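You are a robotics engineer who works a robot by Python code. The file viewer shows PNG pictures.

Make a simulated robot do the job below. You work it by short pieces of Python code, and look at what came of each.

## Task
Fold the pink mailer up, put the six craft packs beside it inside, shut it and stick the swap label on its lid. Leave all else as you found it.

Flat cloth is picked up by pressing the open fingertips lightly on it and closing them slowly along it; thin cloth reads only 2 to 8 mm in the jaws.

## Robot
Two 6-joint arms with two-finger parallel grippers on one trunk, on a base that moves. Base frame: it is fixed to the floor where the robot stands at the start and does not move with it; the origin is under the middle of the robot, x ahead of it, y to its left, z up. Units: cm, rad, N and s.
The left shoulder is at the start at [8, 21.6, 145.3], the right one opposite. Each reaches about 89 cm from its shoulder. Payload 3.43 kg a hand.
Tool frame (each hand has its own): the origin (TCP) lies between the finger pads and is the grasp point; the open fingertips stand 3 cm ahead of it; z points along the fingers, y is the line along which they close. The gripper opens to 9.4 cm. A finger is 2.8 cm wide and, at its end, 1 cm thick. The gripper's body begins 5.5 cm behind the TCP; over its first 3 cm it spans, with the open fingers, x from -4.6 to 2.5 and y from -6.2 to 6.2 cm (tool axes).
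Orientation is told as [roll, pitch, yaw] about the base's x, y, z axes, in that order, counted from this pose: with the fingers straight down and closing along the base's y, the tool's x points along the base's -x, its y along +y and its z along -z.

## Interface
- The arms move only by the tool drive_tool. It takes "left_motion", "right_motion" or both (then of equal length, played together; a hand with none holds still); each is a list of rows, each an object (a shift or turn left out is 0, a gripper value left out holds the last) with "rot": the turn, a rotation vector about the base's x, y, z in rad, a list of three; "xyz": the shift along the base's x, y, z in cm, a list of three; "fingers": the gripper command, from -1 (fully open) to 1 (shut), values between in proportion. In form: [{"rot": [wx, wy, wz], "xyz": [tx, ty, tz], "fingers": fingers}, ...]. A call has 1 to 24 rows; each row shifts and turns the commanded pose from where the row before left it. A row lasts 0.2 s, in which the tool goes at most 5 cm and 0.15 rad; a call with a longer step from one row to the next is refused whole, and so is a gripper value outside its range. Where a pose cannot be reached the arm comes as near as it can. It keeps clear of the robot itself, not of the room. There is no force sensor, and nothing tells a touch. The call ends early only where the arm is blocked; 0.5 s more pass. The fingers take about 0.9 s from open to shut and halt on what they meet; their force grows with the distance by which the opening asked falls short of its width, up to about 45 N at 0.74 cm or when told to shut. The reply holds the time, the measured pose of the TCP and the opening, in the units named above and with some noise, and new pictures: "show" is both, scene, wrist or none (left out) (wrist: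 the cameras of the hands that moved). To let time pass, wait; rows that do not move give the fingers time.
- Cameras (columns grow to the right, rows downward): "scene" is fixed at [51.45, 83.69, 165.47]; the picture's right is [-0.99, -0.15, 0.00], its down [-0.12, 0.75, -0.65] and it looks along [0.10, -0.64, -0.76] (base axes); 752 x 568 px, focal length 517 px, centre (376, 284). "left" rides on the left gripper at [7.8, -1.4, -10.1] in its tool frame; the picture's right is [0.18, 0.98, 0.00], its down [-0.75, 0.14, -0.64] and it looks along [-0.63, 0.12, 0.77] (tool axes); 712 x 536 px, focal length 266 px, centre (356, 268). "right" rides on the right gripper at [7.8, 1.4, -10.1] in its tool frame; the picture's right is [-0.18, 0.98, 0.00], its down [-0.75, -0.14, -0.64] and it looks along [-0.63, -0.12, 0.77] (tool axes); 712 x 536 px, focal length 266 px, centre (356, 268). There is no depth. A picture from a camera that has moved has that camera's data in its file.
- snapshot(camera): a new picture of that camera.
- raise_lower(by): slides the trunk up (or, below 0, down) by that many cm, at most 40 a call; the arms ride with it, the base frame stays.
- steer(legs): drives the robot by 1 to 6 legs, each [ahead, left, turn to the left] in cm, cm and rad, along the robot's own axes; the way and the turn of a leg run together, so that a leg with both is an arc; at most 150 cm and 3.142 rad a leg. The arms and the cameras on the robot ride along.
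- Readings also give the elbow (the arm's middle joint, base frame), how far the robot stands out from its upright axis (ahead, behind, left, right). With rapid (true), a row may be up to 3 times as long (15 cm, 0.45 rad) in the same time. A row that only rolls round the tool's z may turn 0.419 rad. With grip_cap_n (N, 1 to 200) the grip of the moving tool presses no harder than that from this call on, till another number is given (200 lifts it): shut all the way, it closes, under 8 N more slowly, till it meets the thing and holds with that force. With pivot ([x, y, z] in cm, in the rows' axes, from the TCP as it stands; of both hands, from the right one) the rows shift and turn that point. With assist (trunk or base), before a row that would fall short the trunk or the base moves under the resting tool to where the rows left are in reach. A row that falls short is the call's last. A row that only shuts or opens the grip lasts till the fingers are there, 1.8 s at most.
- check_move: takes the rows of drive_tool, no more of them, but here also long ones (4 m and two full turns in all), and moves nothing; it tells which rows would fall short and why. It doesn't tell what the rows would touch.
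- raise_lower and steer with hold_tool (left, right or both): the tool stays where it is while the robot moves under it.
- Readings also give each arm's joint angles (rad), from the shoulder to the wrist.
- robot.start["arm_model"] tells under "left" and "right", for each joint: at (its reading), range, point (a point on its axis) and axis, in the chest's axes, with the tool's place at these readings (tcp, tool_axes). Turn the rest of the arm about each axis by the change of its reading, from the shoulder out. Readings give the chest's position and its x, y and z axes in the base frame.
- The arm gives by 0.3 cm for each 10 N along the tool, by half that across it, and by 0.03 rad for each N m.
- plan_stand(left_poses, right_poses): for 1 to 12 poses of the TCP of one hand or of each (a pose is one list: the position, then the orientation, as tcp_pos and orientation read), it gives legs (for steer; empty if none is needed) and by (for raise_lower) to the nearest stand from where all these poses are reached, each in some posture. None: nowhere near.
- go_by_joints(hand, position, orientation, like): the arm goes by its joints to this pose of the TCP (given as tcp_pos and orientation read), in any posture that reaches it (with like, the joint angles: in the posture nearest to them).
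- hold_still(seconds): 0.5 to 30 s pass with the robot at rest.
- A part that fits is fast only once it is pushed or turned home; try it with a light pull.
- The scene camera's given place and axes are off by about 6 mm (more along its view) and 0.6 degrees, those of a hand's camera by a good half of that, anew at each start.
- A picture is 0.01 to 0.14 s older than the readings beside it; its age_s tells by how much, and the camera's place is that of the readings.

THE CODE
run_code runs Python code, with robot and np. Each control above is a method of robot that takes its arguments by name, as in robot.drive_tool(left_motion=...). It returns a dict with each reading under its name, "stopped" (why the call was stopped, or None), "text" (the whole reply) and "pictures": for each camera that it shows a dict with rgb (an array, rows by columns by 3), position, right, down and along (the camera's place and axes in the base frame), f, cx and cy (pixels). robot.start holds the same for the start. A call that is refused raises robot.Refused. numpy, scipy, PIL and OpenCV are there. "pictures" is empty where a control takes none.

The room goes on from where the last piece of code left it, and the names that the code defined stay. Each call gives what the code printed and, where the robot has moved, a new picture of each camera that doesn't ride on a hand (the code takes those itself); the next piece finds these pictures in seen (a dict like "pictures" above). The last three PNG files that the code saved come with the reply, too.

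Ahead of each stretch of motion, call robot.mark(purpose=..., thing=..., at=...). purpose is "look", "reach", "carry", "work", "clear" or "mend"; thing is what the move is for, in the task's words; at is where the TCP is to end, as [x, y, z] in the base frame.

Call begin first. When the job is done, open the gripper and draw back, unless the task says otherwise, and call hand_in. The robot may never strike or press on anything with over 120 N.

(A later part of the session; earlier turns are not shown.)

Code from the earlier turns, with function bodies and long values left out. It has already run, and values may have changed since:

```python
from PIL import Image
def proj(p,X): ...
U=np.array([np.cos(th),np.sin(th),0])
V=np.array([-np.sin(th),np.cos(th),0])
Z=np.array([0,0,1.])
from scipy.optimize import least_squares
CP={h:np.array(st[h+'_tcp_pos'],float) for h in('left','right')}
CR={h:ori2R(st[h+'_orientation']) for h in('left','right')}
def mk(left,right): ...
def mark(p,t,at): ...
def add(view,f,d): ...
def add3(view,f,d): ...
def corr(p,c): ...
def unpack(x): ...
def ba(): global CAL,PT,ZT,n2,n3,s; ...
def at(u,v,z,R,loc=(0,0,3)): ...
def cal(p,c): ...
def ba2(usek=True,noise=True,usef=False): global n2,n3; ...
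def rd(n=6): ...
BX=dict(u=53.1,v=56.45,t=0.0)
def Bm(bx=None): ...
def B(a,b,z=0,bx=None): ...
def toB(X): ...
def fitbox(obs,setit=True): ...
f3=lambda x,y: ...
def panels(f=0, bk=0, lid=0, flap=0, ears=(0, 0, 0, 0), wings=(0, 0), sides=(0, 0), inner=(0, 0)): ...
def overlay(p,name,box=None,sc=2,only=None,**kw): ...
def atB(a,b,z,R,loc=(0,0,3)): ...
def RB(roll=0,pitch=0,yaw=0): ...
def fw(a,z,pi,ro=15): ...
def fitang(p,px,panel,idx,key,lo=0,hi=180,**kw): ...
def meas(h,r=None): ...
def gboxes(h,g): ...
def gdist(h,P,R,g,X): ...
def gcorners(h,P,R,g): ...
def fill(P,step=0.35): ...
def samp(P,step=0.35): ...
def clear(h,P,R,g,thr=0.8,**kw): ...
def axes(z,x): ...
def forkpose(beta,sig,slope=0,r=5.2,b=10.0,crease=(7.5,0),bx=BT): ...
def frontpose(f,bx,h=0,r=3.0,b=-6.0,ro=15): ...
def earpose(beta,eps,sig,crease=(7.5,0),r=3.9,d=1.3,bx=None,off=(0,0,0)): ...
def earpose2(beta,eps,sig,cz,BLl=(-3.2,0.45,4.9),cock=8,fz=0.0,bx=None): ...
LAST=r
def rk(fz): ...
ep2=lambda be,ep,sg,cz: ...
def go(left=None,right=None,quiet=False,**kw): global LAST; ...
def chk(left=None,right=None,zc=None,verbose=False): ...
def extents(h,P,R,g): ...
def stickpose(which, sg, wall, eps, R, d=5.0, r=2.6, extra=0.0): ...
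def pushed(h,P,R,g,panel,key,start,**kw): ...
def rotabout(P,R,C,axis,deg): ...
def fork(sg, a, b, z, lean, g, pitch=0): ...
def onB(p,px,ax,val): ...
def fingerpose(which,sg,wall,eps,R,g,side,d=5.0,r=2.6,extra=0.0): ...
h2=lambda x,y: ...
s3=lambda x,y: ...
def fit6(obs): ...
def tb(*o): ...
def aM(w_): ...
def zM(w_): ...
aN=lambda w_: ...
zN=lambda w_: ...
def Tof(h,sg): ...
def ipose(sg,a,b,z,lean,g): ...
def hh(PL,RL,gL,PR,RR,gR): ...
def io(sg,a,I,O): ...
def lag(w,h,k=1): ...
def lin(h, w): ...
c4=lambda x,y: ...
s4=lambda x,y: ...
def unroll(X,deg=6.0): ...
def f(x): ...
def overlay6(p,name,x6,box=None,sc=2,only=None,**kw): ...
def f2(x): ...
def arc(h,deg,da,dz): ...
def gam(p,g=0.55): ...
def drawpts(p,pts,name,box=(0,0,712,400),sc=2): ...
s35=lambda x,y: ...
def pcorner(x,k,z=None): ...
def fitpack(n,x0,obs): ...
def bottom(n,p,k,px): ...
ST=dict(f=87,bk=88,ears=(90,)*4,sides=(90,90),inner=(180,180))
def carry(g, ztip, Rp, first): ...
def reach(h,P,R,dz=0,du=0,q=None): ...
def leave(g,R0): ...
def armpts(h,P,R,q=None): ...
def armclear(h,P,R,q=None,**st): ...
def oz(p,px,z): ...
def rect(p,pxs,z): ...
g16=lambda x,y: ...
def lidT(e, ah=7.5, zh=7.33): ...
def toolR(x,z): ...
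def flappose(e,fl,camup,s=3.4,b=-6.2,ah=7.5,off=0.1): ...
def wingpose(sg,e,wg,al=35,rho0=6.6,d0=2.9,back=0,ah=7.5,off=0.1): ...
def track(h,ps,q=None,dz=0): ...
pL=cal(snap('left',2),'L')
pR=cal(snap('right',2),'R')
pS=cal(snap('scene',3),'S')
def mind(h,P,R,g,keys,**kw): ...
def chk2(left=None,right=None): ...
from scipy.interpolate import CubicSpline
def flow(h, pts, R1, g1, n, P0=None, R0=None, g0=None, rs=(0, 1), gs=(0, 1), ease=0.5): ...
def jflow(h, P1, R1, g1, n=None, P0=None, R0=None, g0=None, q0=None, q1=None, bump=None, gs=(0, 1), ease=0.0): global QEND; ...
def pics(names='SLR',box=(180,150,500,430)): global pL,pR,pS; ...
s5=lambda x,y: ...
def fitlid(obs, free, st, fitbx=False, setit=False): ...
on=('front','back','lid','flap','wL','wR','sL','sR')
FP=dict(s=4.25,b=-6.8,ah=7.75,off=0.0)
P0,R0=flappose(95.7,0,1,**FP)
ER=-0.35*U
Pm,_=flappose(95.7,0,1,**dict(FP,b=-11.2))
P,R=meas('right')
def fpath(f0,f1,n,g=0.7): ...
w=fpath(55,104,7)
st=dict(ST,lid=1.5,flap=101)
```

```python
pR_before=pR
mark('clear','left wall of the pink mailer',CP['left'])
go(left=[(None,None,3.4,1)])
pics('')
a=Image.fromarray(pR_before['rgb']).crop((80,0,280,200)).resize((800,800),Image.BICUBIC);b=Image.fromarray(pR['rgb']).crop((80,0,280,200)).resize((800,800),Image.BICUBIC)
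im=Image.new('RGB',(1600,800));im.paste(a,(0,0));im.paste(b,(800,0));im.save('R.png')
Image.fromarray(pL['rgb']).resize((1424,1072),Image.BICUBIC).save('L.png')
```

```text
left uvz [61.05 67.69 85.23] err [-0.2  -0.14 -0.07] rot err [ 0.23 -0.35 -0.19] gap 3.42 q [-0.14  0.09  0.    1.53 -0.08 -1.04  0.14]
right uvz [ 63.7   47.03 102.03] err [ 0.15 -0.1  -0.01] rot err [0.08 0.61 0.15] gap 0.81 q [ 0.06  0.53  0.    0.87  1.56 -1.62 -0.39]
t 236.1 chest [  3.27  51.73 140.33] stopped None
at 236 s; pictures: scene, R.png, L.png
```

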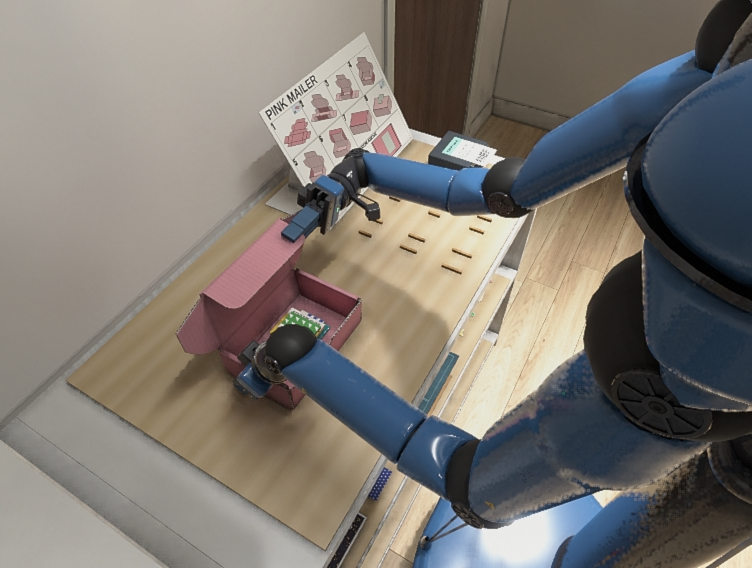

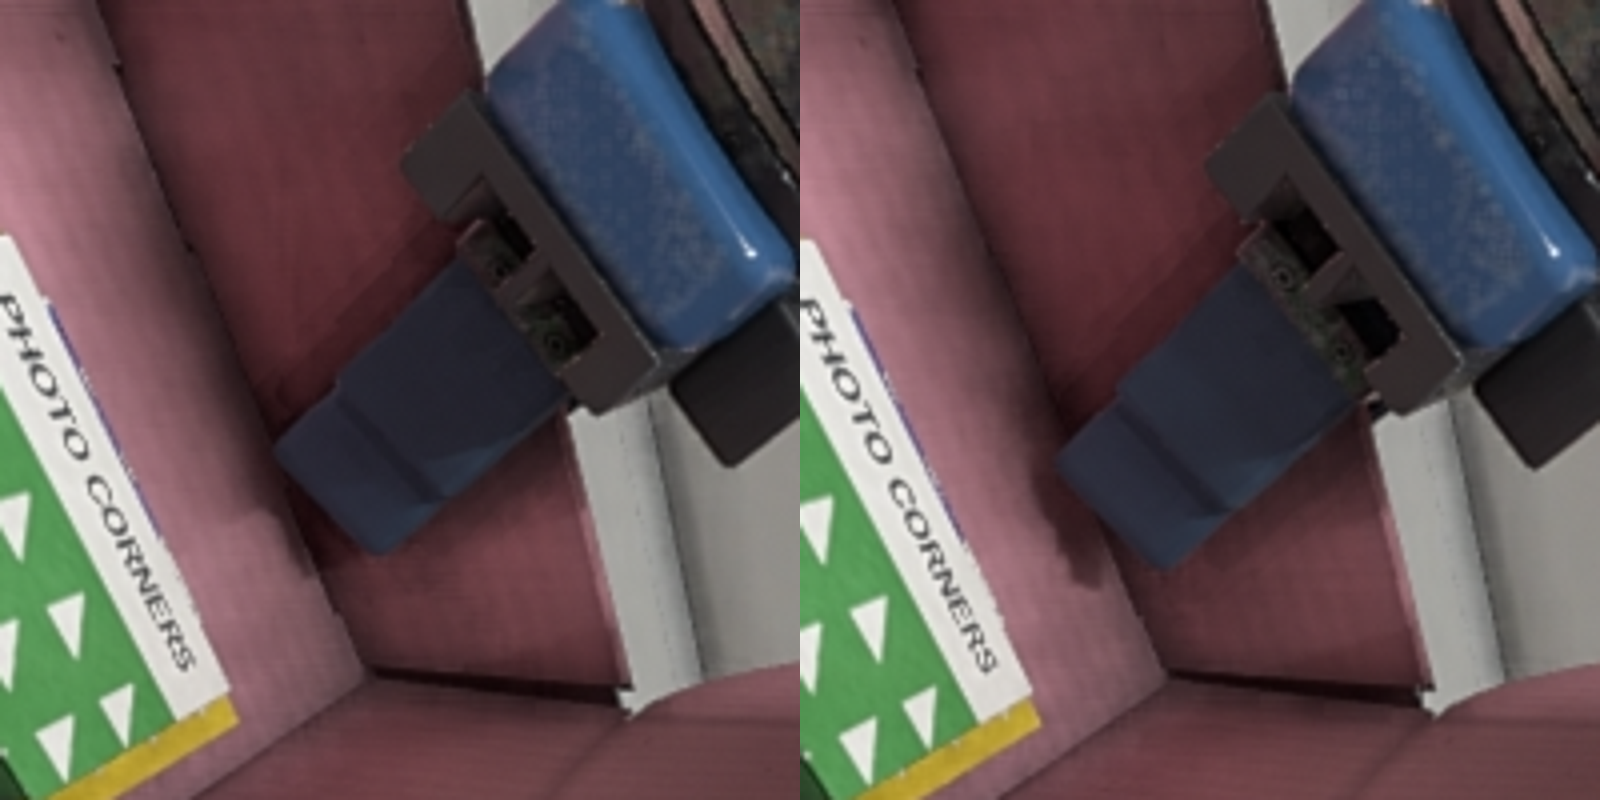

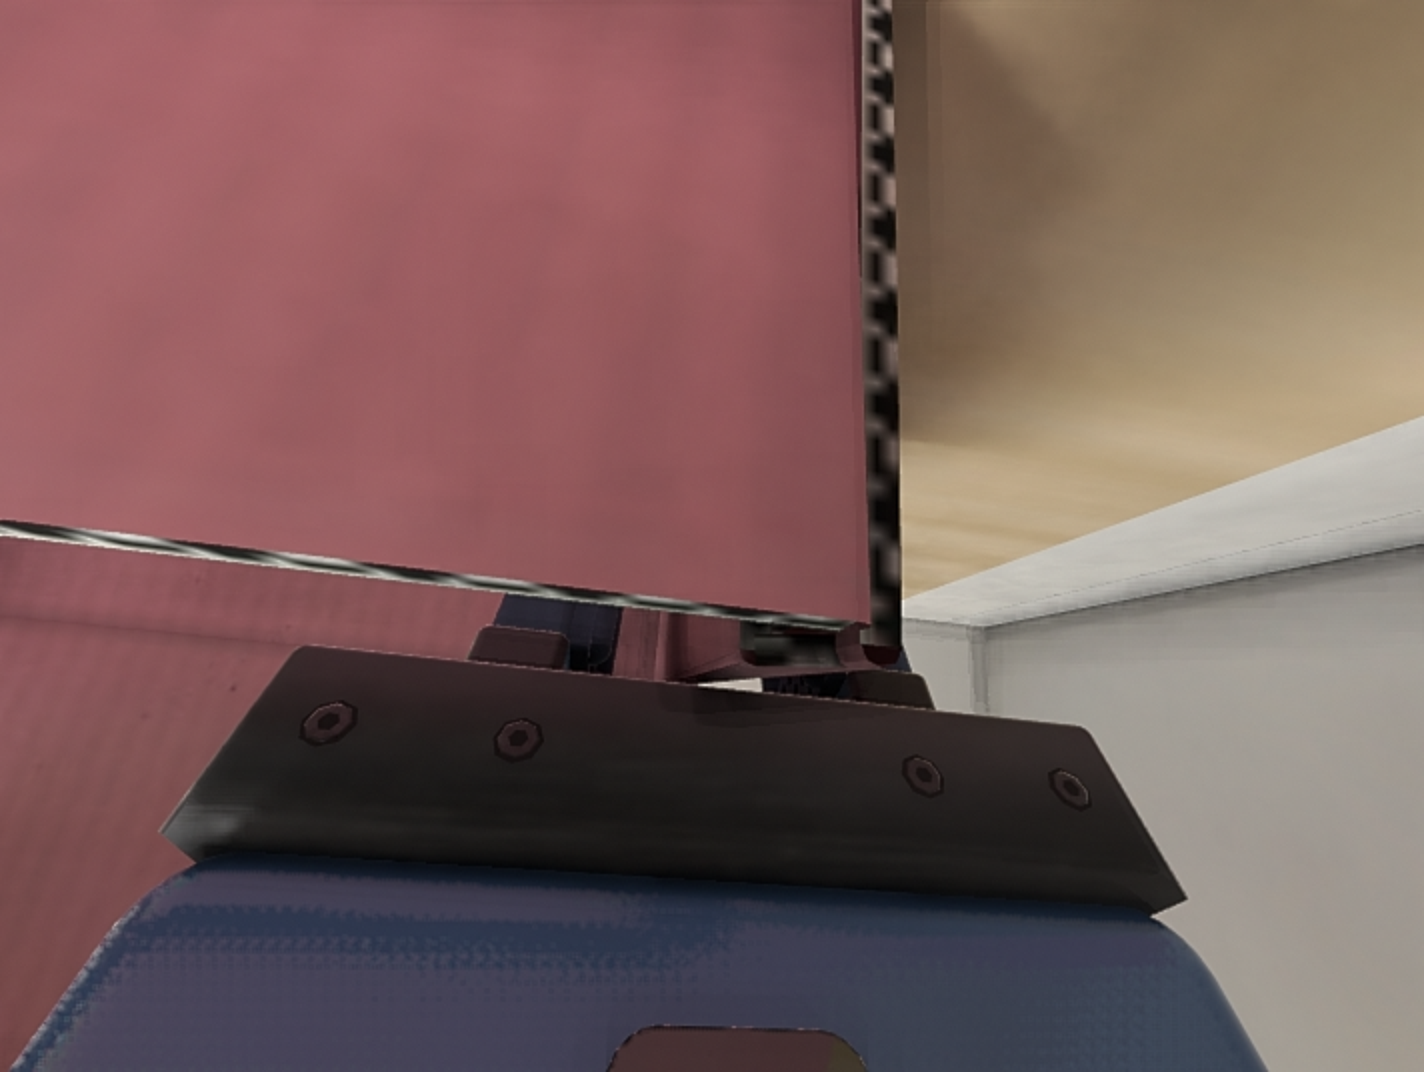

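```python
W0=dict(al=40,rho0=6.3,d0=3.0)
# stage A: right eases the flap back, left draws out of the wall
wrA=[]
for fl in np.linspace(104,60,7)[1:]:
    P,R=flappose(np.interp(fl,[60,104],[93,90.5]),fl,1,**FP);wrA.append((P+0.12*Z,R,0.7,1))
zl=CR['left'][:,2]
wlA=flow('left',[CP['left']-8.2*zl+0.3*Z],CR['left'],3.4,6,ease=0.7)
for i in range(6):
    st=dict(ST,lid=0,flap=np.linspace(101,58,7)[i+1]);print('A',i,clear('left',*wlA[i][:3],1.5,**st))
# stage B
PA,RA_=wrA[-1][:2];Pout=PA-5.2*RA_[:,2]
PRw,RRw=wingpose(-1,94,0,back=8.5,ah=7.75,off=0,**W0);PLw,RLw=wingpose(1,94,0,back=8.5,ah=7.75,off=0,**W0)
wrB=[(PA-2.2*RA_[:,2],RA_,3.2,1),(Pout,RA_,3.2,1)]+jflow('right',PRw,RRw,3.2,P0=Pout,R0=RA_,g0=3.2,bump=-2.0*V+1.5*Z)
wlB=jflow('left',PLw,RLw,3.2,P0=wlA[-1][0],R0=wlA[-1][1],g0=3.4,bump=4.0*V+2.0*Z-1.5*U)
st=dict(ST,lid=-2,flap=53)
for i,(P,R,g,n) in enumerate(wrB): print('R',i,toB(P+3*R[:,2]).round(1),clear('right',P,R,g,2.0,**st))
for i,(P,R,g,n) in enumerate(wlB): print('L',i,toB(P+3*R[:,2]).round(1),clear('left',P,R,g,2.0,**st),extents('left',P,R,g))
chk(left=wlA+wlB,right=wrA+wrB)
```

```text
A 0 ['eFL-body 1.3', 'sL-f+1 1.3', 'sL-body 0.8', 'iL-f-1 1.5', 'iL-body 0.9']
A 1 ['sL-f+1 1.3', 'iL-f-1 1.5']
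A 2 ['sL-f+1 1.3', 'iL-f-1 1.5']
A 3 ['sL-f+1 1.3', 'iL-f-1 1.5']
A 4 ['sL-f+1 1.3']
A 5 []
R 0 [ 4.9 -9.  24.2] ['flap-f+1 0.8']
R 1 [  4.9 -12.   24.2] []
R 2 [  5.  -12.4  24.1] []
R 3 [  5.1 -12.8  24. ] []
R 4 [  5.2 -13.2  23.8] []
R 5 [  5.4 -13.7  23.6] []
R 6 [  5.5 -14.2  23.4] []
R 7 [  5.7 -14.7  23.2] []
R 8 [  5.9 -15.1  22.9] []
R 9 [  6.2 -15.6  22.7] []
R 10 [  6.4 -16.   22.3] []
R 11 [  6.7 -16.5  22. ] ['wR-f-1 1.9']
R 12 [  7.  -16.9  21.7] ['wR-f-1 1.9']
R 13 [  7.3 -17.3  21.3] []
R 14 [  7.6 -17.6  21. ] []
R 15 [  7.9 -18.   20.7] []
R 16 [  8.3 -18.4  20.4] []
R 17 [  8.6 -18.9  20.1] []
L 0 [-0.9 12.   8.4] ['eFL-f-1 1.4', 'sL-f-1 0.8', 'iL-f-1 0.4'] low 7.8 f-13, vmax 75.1 body6
L 1 [-0.  13.1  8.2] ['eFL-f-1 1.3', 'sL-f-1 0.2', 'iL-f-1 0.3'] low 7.7 f-13, vmax 76.9 body6
L 2 [ 0.8 14.1  8.3] ['eFL-f-1 2.0', 'sL-f-1 0.9', 'iL-f-1 1.4'] low 7.9 f-13, vmax 78.7 body6
L 3 [ 1.6 15.1  8.6] ['sL-f-1 1.9'] low 8.2 f+10, vmax 80.3 body6
L 4 [ 2.5 16.   9.1] [] low 8.7 f+10, vmax 82.3 ball
L 5 [ 3.3 16.7  9.9] [] low 9.4 f+10, vmax 84.6 cam9
L 6 [ 4.2 17.3 10.8] [] low 10.2 f+10, vmax 86.7 cam9
L 7 [ 5.  17.8 11.9] ['wL-f+1 1.9'] low 11.2 f+10, vmax 88.6 cam9
L 8 [ 5.9 18.1 13.2] ['wL-f+1 1.3'] low 12.4 f+10, vmax 90.2 cam9
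L 9 [ 6.7 18.3 14.6] ['wL-f+1 1.3'] low 13.7 f+10, vmax 91.5 cam9
L 10 [ 7.4 18.5 16.3] ['wL-f+1 1.5'] low 15.3 f+10, vmax 92.6 cam9
L 11 [ 8.1 18.7 18.1] ['wL-f+1 1.8'] low 17.1 f+10, vmax 93.8 ball
L 12 [ 8.6 18.9 20.1] [] low 19.2 f+10, vmax 95.2 ball
left 24 rows; max err 0.0 at 16 qmin [-0.15 -0.01  0.    0.82 -0.07 -1.9  -1.7 ] qmax [ 0.29  0.86  0.    1.88  0.68 -1.07  0.13] maxstep 0.17
right 24 rows; max err 0.0 at 0 qmin [ 0.06  0.52  0.    0.91  0.72 -1.86 -1.46] qmax [ 0.18  0.72  0.    1.08  1.57 -1.62  0.51] maxstep 0.16
every row is in reach
at 236 s; pictures: scene
```

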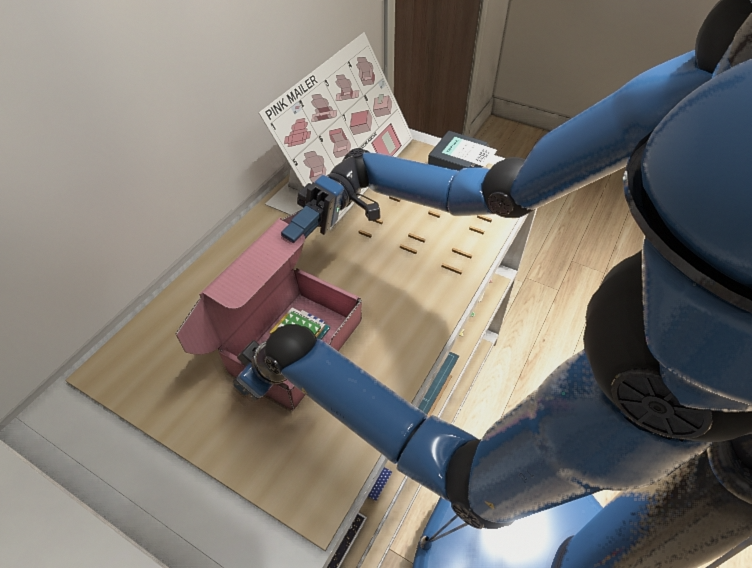

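```python
def retip(w,tips,tip0):
    # keep the orientations of w, lead the fingertips along a spline through tips (box frame)
    X=np.array([tip0]+list(tips),float);d=np.r_[0,np.cumsum(np.linalg.norm(np.diff(X,axis=0),axis=1))];d/=d[-1];cs=CubicSpline(d,X,bc_type='natural')
    return [(atB(*cs((i+1)/len(w)),R),R,g,1) for i,(P,R,g,n) in enumerate(w)]
tipB=lambda P,R:toB(P+3*R[:,2])
wlA=flow('left',[CP['left']-8.6*zl+0.3*Z],CR['left'],3.4,6,ease=0.7)
wlB0=jflow('left',PLw,RLw,3.2,P0=wlA[-1][0],R0=wlA[-1][1],g0=3.4)
wlB=retip(wlB0,[(-0.3,14.5,11.8),(4.0,18.3,16.6),tipB(PLw,RLw)],tipB(*wlA[-1][:2]))
for i,(P,R,g,n) in enumerate(wlB): print('L',i,tipB(P,R).round(1),clear('left',P,R,g,2.2,**st),extents('left',P,R,g))
chk(left=wlA+wlB,right=wrA+wrB)
```

```text
L 0 [-1.6 11.9  9.9] ['sL-f-1 1.9', 'iL-f-1 1.9'] low 9.3 f-13, vmax 75.1 body6
L 1 [-1.1 13.  10.7] [] low 10.1 f-13, vmax 76.9 body6
L 2 [-0.6 14.1 11.4] [] low 11.0 f-13, vmax 78.6 body6
L 3 [ 0.  15.  12.3] [] low 11.9 f+10, vmax 80.2 body6
L 4 [ 0.7 15.9 13.1] [] low 12.7 f+10, vmax 82.2 ball
L 5 [ 1.5 16.7 14. ] [] low 13.6 f+10, vmax 84.7 cam9
L 6 [ 2.3 17.4 15. ] [] low 14.4 f+10, vmax 86.9 cam9
L 7 [ 3.2 18.  15.9] [] low 15.2 f+10, vmax 88.9 cam9
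L 8 [ 4.2 18.4 16.8] [] low 16.0 f+10, vmax 90.5 cam9
L 9 [ 5.2 18.6 17.6] ['wL-f+1 1.9'] low 16.8 f+10, vmax 91.9 cam9
L 10 [ 6.4 18.8 18.5] ['wL-f+1 1.5'] low 17.5 f+10, vmax 92.9 cam9
L 11 [ 7.5 18.8 19.3] ['wL-f+1 2.1'] low 18.3 f+10, vmax 93.9 ball
L 12 [ 8.6 18.9 20.1] [] low 19.2 f+10, vmax 95.2 ball
left 24 rows; max err 0.0 at 16 qmin [-0.15 -0.02  0.    0.82 -0.07 -1.94 -1.7 ] qmax [ 0.29  0.86  0.    1.89  0.68 -1.07  0.13] maxstep 0.18
right 24 rows; max err 0.0 at 0 qmin [ 0.06  0.52  0.    0.91  0.72 -1.86 -1.46] qmax [ 0.18  0.72  0.    1.08  1.57 -1.62  0.51] maxstep 0.16
every row is in reach
at 236 s; pictures: scene
```

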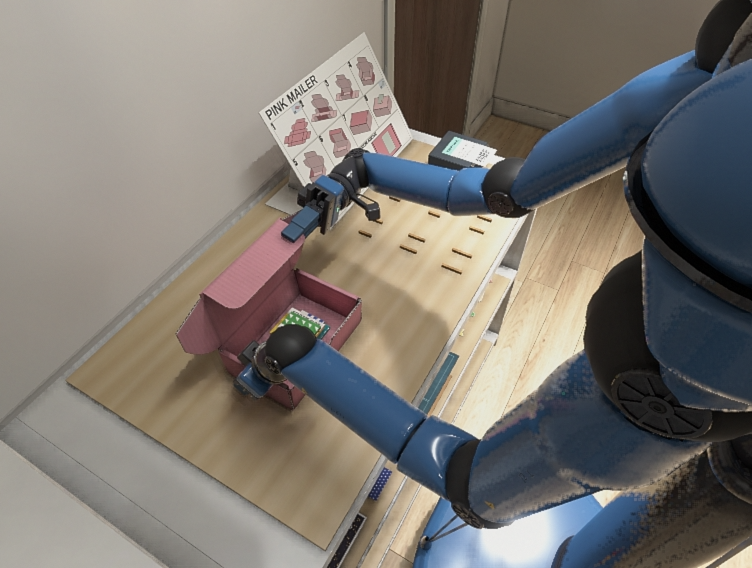

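```python
mark('clear','front flap and left wall of the pink mailer',wrA[-1][0])
go(left=wlA,right=wrA,quiet=True)
go(right=[(None,None,3.2,1)],quiet=True);print('gap',LAST['right_finger_gap'])
if LAST['right_finger_gap']>2.6:
    mark('reach','side wings of the pink mailer lid',PRw)
    go(left=wlB,right=wrB)
pics('')
st=dict(ST,lid=-2,flap=52)
overlay(pS,'S.png',(160,170,400,420),5,only=on,**st)
overlay(pR,'R.png',None,2,only=on,**st);overlay(pL,'L.png',None,2,only=on,**st)
```

```text
gap 3.23
left uvz [ 69.05  77.63 103.44] err [-0.17  0.02 -0.04] rot err [-0.86  0.05 -0.15] gap 3.21 q [ 0.29  0.85  0.    0.82  0.7  -1.91 -1.7 ]
right uvz [ 68.46  36.06 103.67] err [0.07 0.02 0.19] rot err [-0.11  0.14  0.28] gap 3.23 q [ 0.12  0.73  0.    1.07  0.72 -1.87 -1.46]
t 243.4 chest [  3.16  51.79 140.22] stopped None
at 243 s; pictures: scene, S.png, R.png, L.png
```

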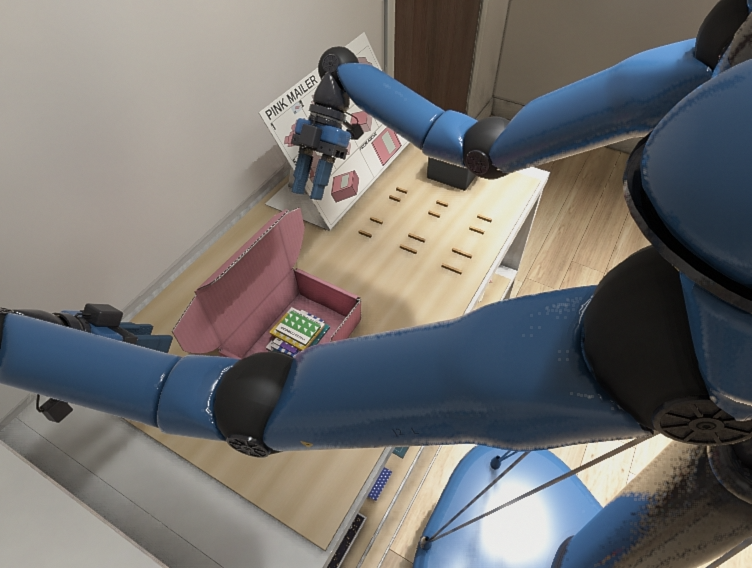

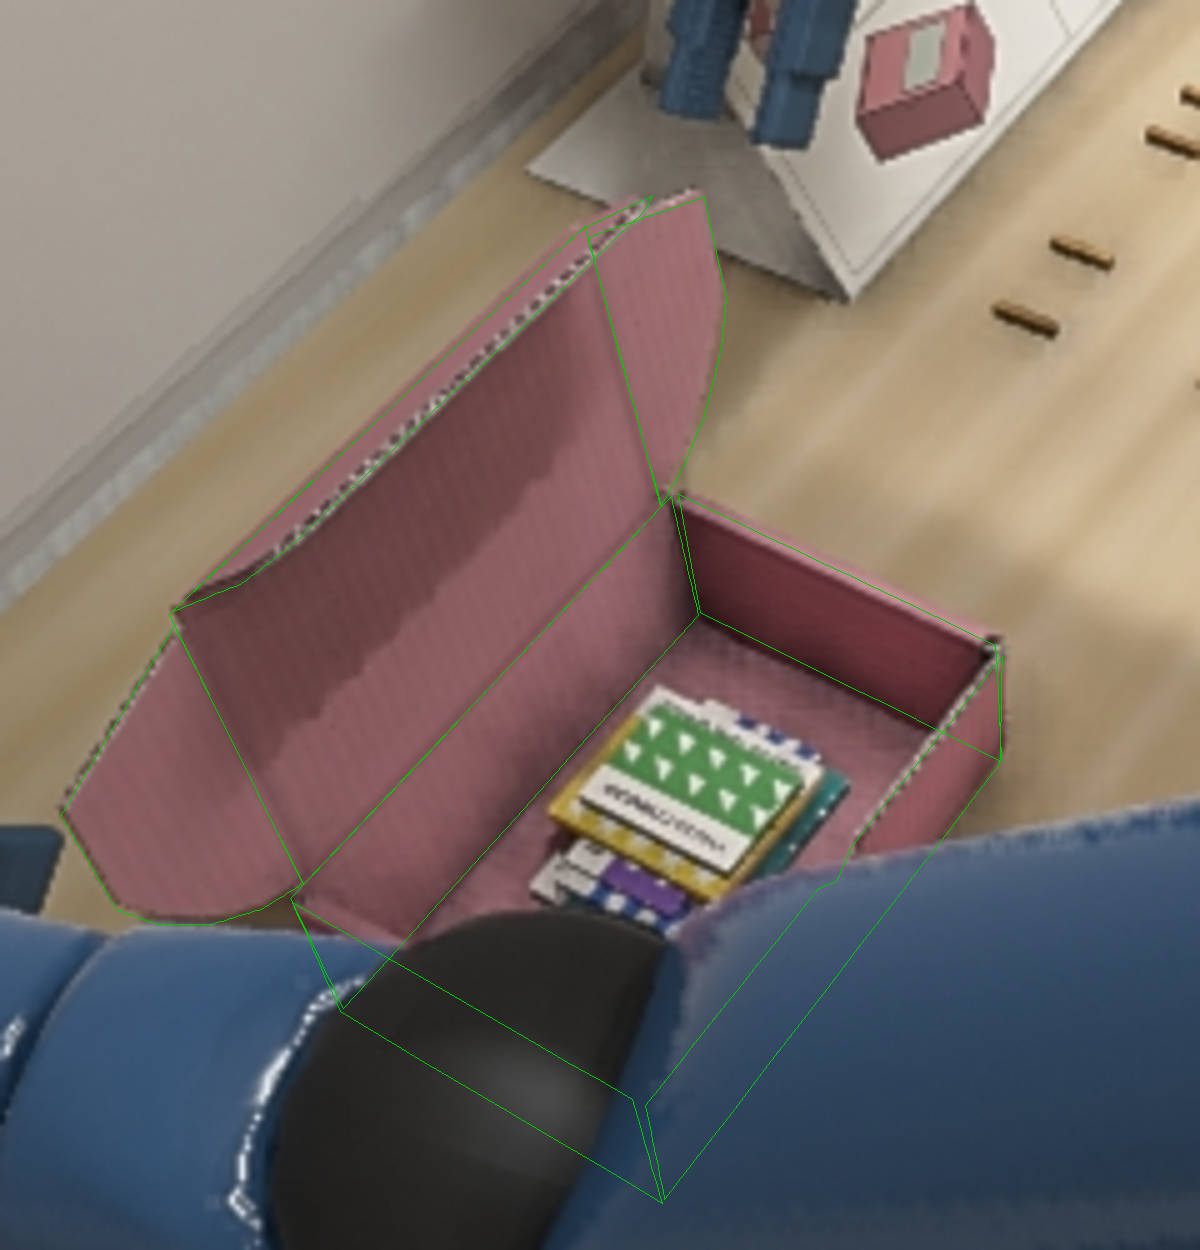

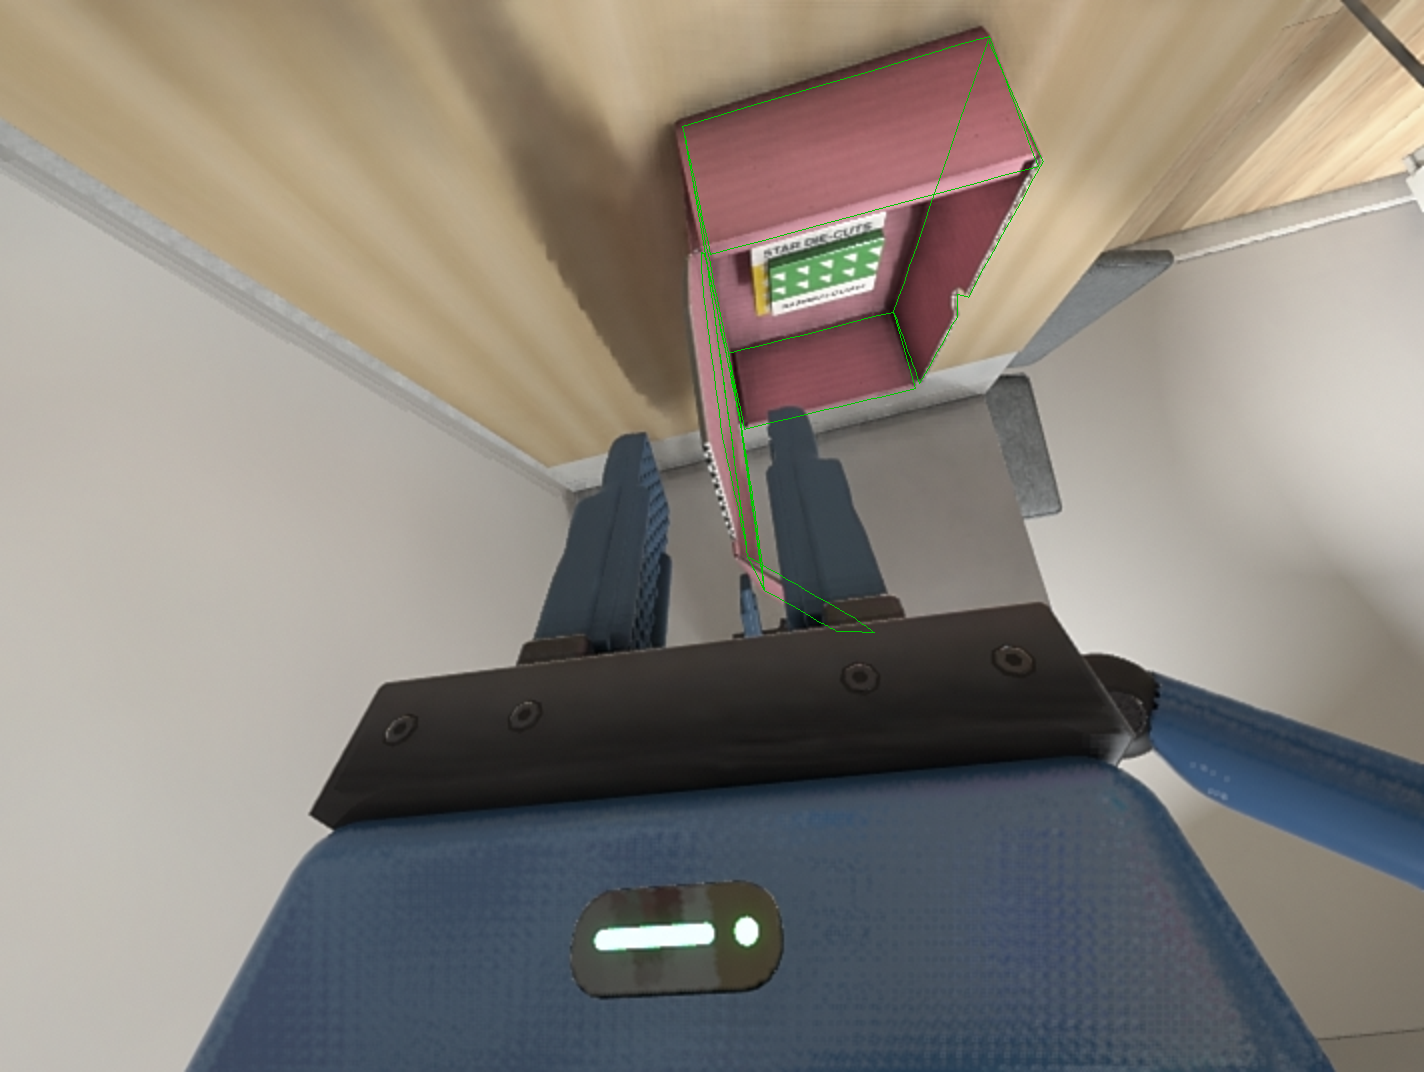

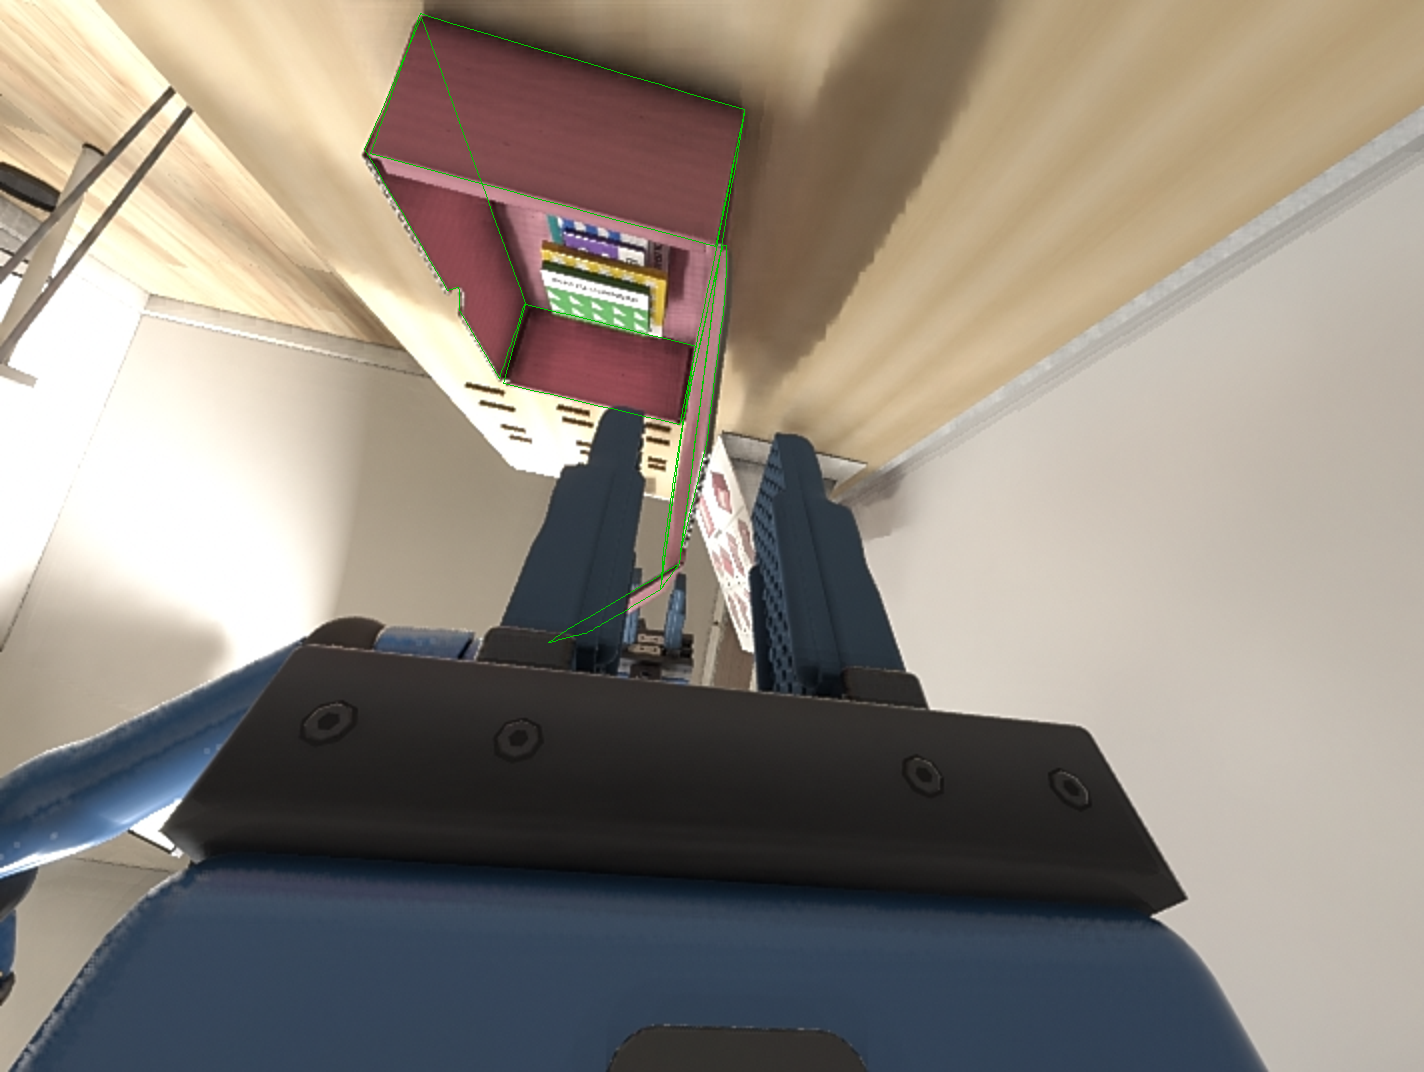

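```python
Image.fromarray(pR['rgb']).crop((320,0,540,310)).resize((880,1240),Image.BICUBIC).save('R.png')
Image.fromarray(pL['rgb']).crop((170,0,390,310)).resize((880,1240),Image.BICUBIC).save('L.png')
```

```text
at 243 s; pictures: R.png, L.png
```

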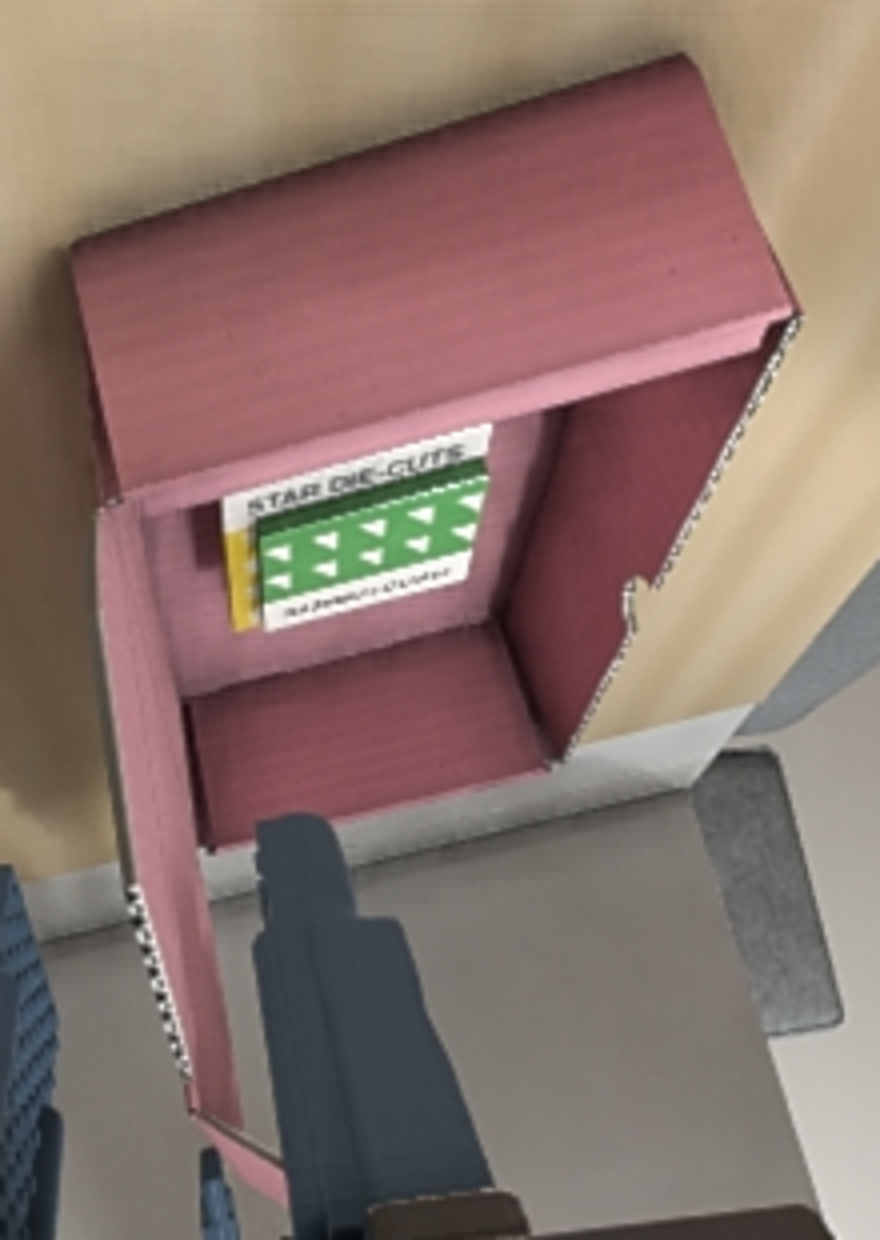

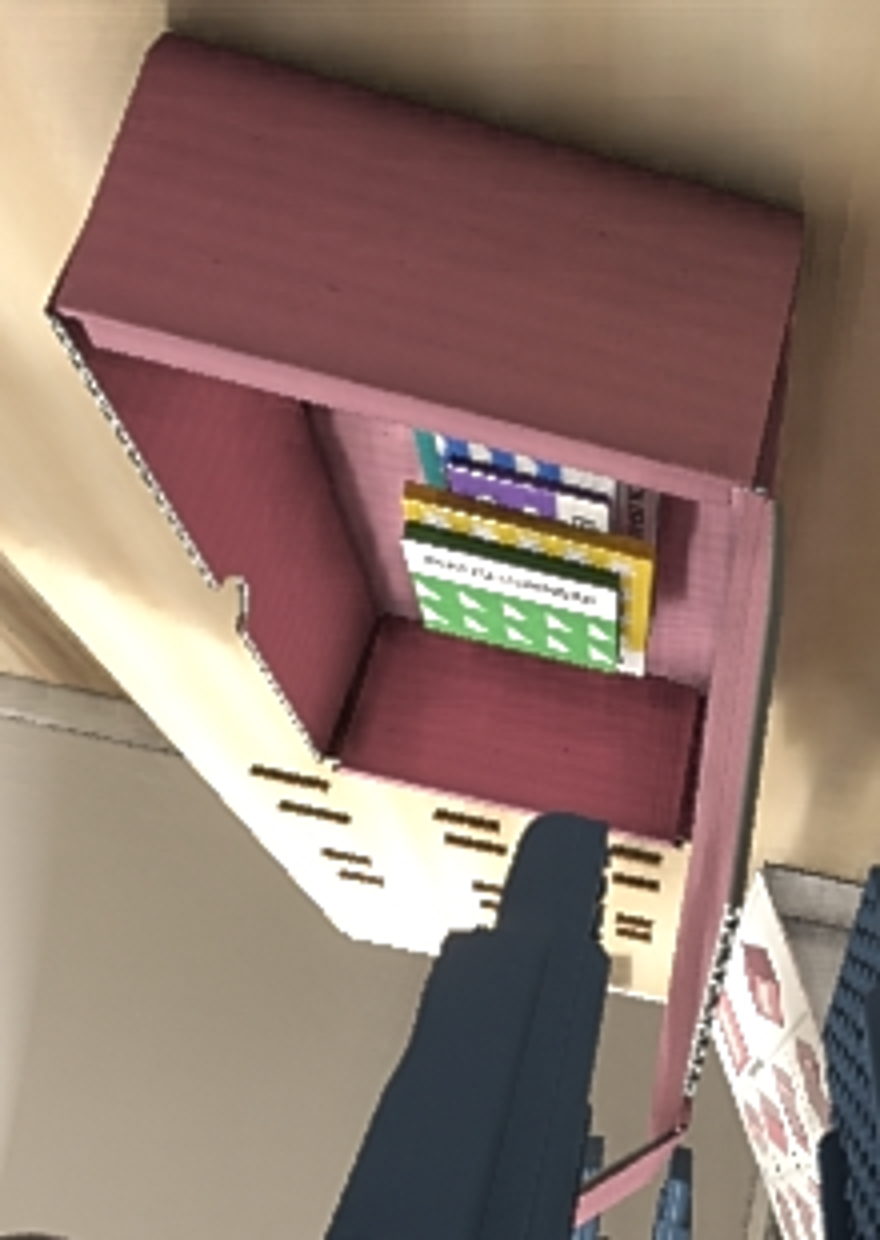

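```python
rr=lambda x,y:(320+x/4,y/4);ll=lambda x,y:(170+x/4,y/4)
# name: (b known, R near px, L near px, R far px, L far px)
sym={'bb':(11.35,rr(70,247),ll(803,213),None,None),'fb':(11.35,rr(686,53),ll(167,33),None,None),
'ft':(11.05,rr(797,318),ll(50,312),rr(562,762),ll(327,755)),'stb':(11.35,rr(120,492),ll(752,482),None,None),
'wc':(16.55,rr(134,887),ll(733,908),None,None),'wr':(10.5,rr(185,1078),ll(690,1097),None,None),'fh':(10.3,rr(193,1112),ll(685,1128),None,None)}
ks=list(sym)
def f(x):
    bx=dict(u=x[0],v=x[1],t=x[2]);r=[]
    for i,k in enumerate(ks):
        b,rn,ln,rf,lf=sym[k];a,z=x[3+2*i:5+2*i]
        for p,sg,px in ((pR,-1,rn),(pL,1,ln),(pR,1,rf),(pL,-1,lf)):
            if px is not None: r+=list(proj(p,B(a,sg*b,z,bx=bx))-np.array(px))
    r+=[20*(x[3]+x[5])]
    return np.array(r)
x0=[60,57,-1.1,7.5,0,-7.5,0,-7.8,7.2,7.5,7.4,8.5,18.5,8.7,21.3,8.7,21.8]
t=least_squares(f,x0);print(t.x[:3].round(2),{k:t.x[3+2*i:5+2*i].round(2) for i,k in enumerate(ks)},t.fun.round(1))
print('tri far/near front top', tb((pR,rr(797,318)),(pL,ll(327,755))),tb((pL,ll(50,312)),(pR,rr(562,762))))
```

```text
[60.15 56.78 -0.21] {'bb': array([ 7.42, -0.05]), 'fb': array([-7.42, -0.11]), 'ft': array([-7.93,  7.17]), 'stb': array([7.53, 7.14]), 'wc': array([ 8.7 , 18.77]), 'wr': array([ 8.91, 21.  ]), 'fh': array([ 8.92, 21.69])} [ 0.7 -0.4  0.7  0.4  0.1 -0.2  0.1  0.2  0.9 -0.9  1.1 -0.3  0.4  0.4  0.2  1.9  0.7  0.8  0.6 -0.7 -0.1  1.5 -0.1 -1.4  0.5  1.   0.5 -1.   0.2  0.5  0.1
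 -0.5  0. ]
tri far/near front top (array([ -7.64, -11.12,   6.99]), [array([-0.5, -0.2]), array([-0.3,  0.1])]) (array([-7.97, 10.69,  7.15]), [array([ 1.1, -0.4]), array([0.5, 0.2])])
at 243 s; pictures: none, as the robot has not moved
```

```python
BX.update(u=60.15,v=56.78,t=-0.3);ST.update(f=86.7,bk=87,lid=-1,flap=52)
WP=dict(al=40,rho0=6.3,d0=3.0,ah=7.9,off=0.0)
ww={}
for h,sg in (('left',1),('right',-1)):
    ww[h]=[(*wingpose(sg,94,0,back=bk_,**WP),g,1) for bk_,g in ((6.6,3.0),(4.2,2.8),(1.8,2.6),(0.4,2.4),(0,2.4))]
    for P,R,g,n in ww[h]: print(h,clear(h,P,R,g,0.9,**ST))
if chk(**ww):
    mark('reach','side wings of the pink mailer lid',ww['right'][-1][0])
    go(**ww)
pics('')
overlay(pR,'R.png',(260,60,460,330),4,only=on,**ST);overlay(pL,'L.png',(250,60,450,330),4,only=on,**ST)
for h in ww: print(h,tipB(*meas(h)).round(2),tipB(CP[h],CR[h]).round(2))
```

```text
left []
left []
left []
left []
left []
right []
right []
right []
right []
right []
left 5 rows; max err 0.0 at 0 qmin [ 0.2   0.79  0.    0.76  0.68 -1.87 -1.7 ] qmax [ 0.27  0.83  0.    0.83  0.68 -1.73 -1.68] maxstep 0.05
right 5 rows; max err 0.0 at 4 qmin [ 0.03  0.72  0.    0.88  0.7  -1.82 -1.53] qmax [ 0.1   0.74  0.    0.99  0.71 -1.66 -1.49] maxstep 0.06
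every row is in reach
left uvz [68.61 72.15 96.85] err [-0.12  0.09 -0.14] rot err [-0.73 -0.21  0.04] gap 2.44 q [ 0.21  0.78  0.    0.76  0.69 -1.74 -1.71]
right uvz [68.76 41.37 96.86] err [ 0.19 -0.04 -0.13] rot err [ 0.02  0.31 -0.12] gap 2.42 q [ 0.03  0.73  0.    0.87  0.7  -1.66 -1.53]
t 244.8 chest [  3.18  51.79 140.22] stopped None
left [ 8.23 13.46 13.5 ] [ 8.34 13.4  13.61]
right [  8.52 -13.44  13.49] [  8.34 -13.4   13.61]
at 245 s; pictures: scene, R.png, L.png
```

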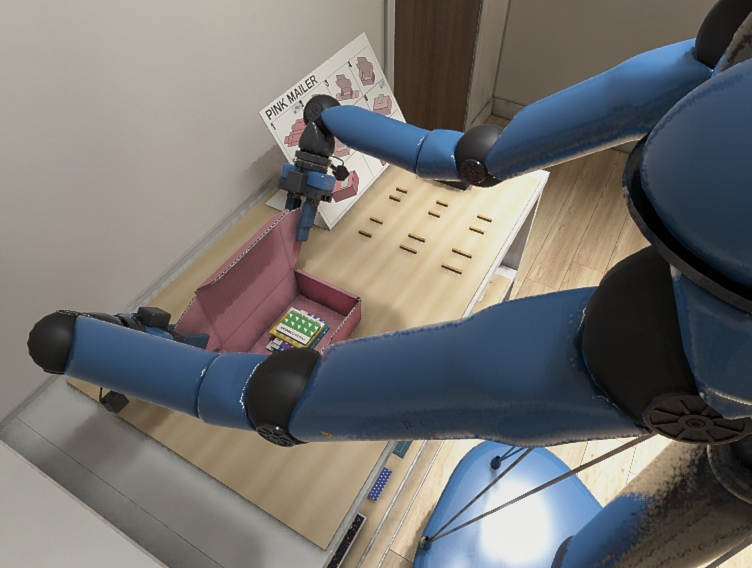

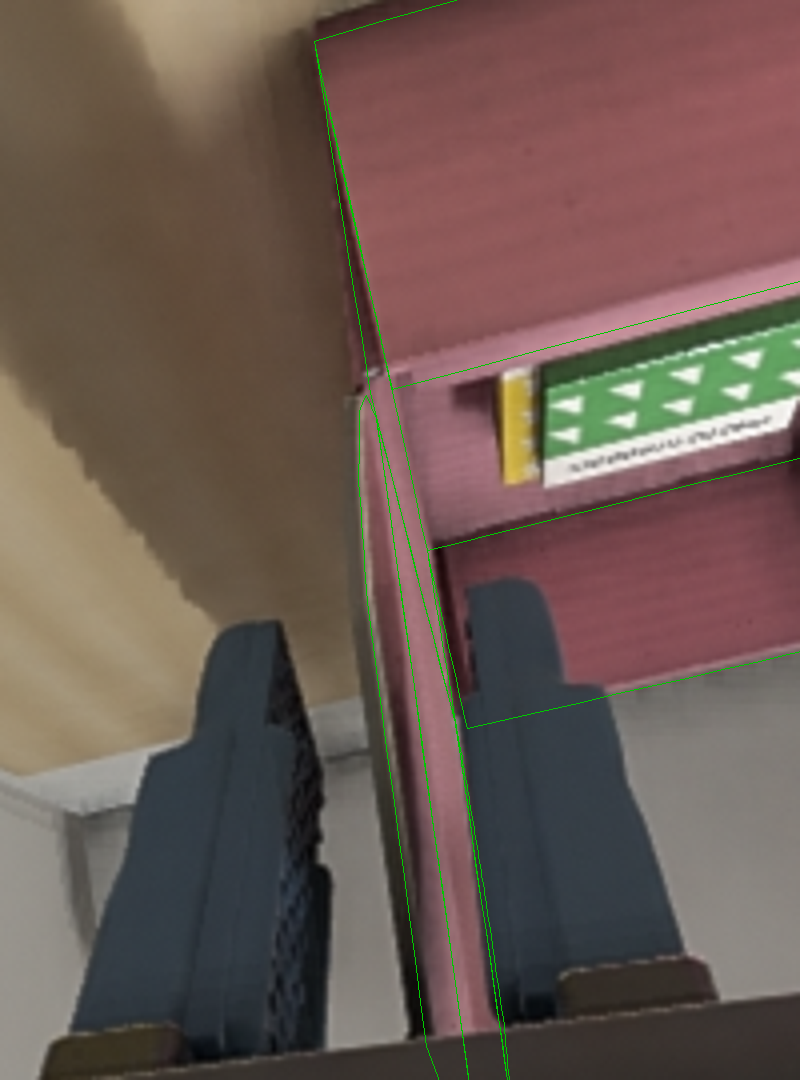

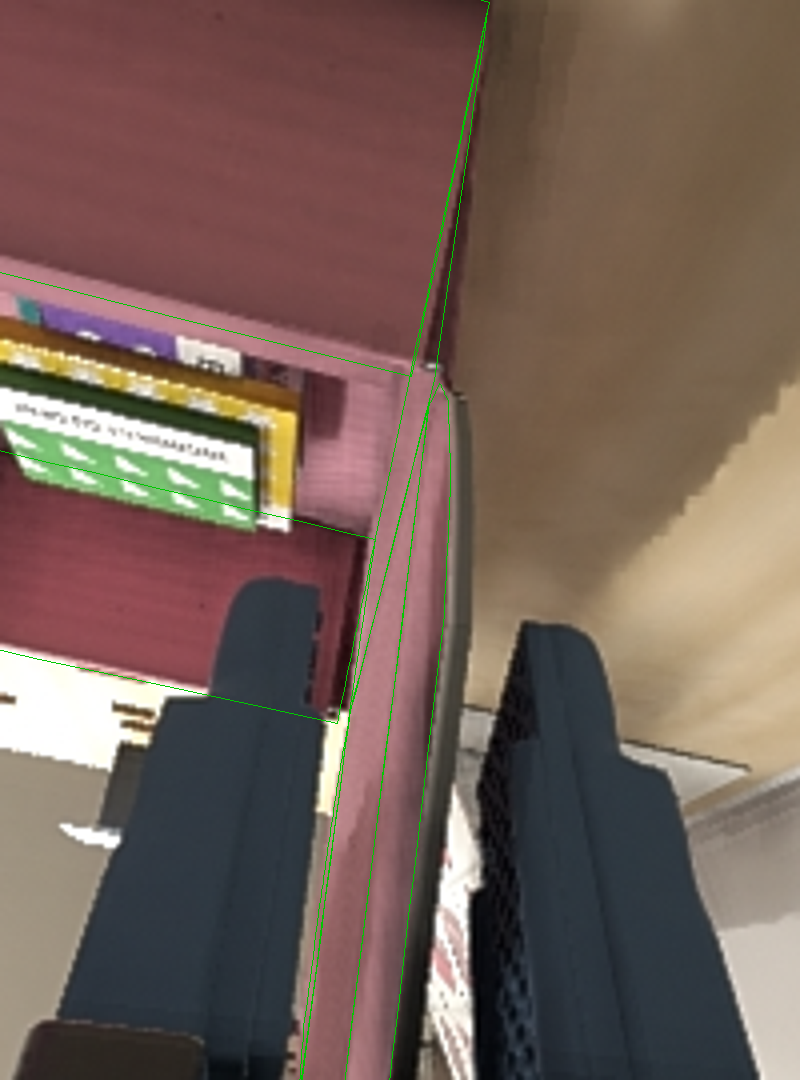

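```python
WP['ah']=8.0
def wpath(path,g=0.3,dz=0.1,**kw):
    return {h:[(wingpose(sg,e,wg,**dict(WP,**kw))[0]+dz*Z,wingpose(sg,e,wg,**dict(WP,**kw))[1],g,1) for e,wg in path] for h,sg in (('left',1),('right',-1))}
w0=wpath([(94,0)],g=2.4);w1=wpath([(94-2.0*i/7,50*i/7) for i in range(1,8)])
if chk(**w1):
    mark('work','side wings of the pink mailer lid',w1['right'][-1][0])
    go(left=[(w0['left'][0][0]+0.1*U,None,0.3,1)],right=[(w0['right'][0][0]-0.1*U,None,0.3,1)],quiet=True);print(LAST['left_finger_gap'],LAST['right_finger_gap'])
    if max(LAST['left_finger_gap'],LAST['right_finger_gap'])>0.8: go(left=[(None,None,0.3,1)],right=[(None,None,0.3,1)],quiet=True);print(LAST['left_finger_gap'],LAST['right_finger_gap'])
    go(**w1)
pics('')
st=dict(ST,lid=1,wings=(50,50))
overlay(pS,'S.png',(160,170,400,420),5,only=on,**st)
overlay(pR,'R.png',None,2,only=on,**st);overlay(pL,'L.png',None,2,only=on,**st)
```

```text
left 7 rows; max err 0.0 at 0 qmin [ 0.13  0.27  0.    0.96  0.49 -1.73 -1.55] qmax [ 0.21  0.68  0.    1.64  0.69 -1.44 -0.77] maxstep 0.16
right 7 rows; max err 0.0 at 0 qmin [-0.11  0.26  0.    1.05  0.38 -1.64 -1.38] qmax [ 0.03  0.63  0.    1.65  0.69 -1.35 -0.56] maxstep 0.15
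every row is in reach
0.67 0.65
left uvz [64.7  70.33 97.19] err [-0.04  0.01 -0.04] rot err [-0.55 -0.65 -0.08] gap 0.65 q [ 0.13  0.26  0.    1.65  0.51 -1.43 -0.78]
right uvz [64.76 43.31 97.21] err [ 0.16  0.12 -0.02] rot err [-0.1  -0.07  0.01] gap 0.62 q [-0.11  0.27  0.    1.65  0.38 -1.35 -0.56]
t 247.7 chest [  3.19  51.8  140.22] stopped None
at 248 s; pictures: scene, S.png, R.png, L.png
```

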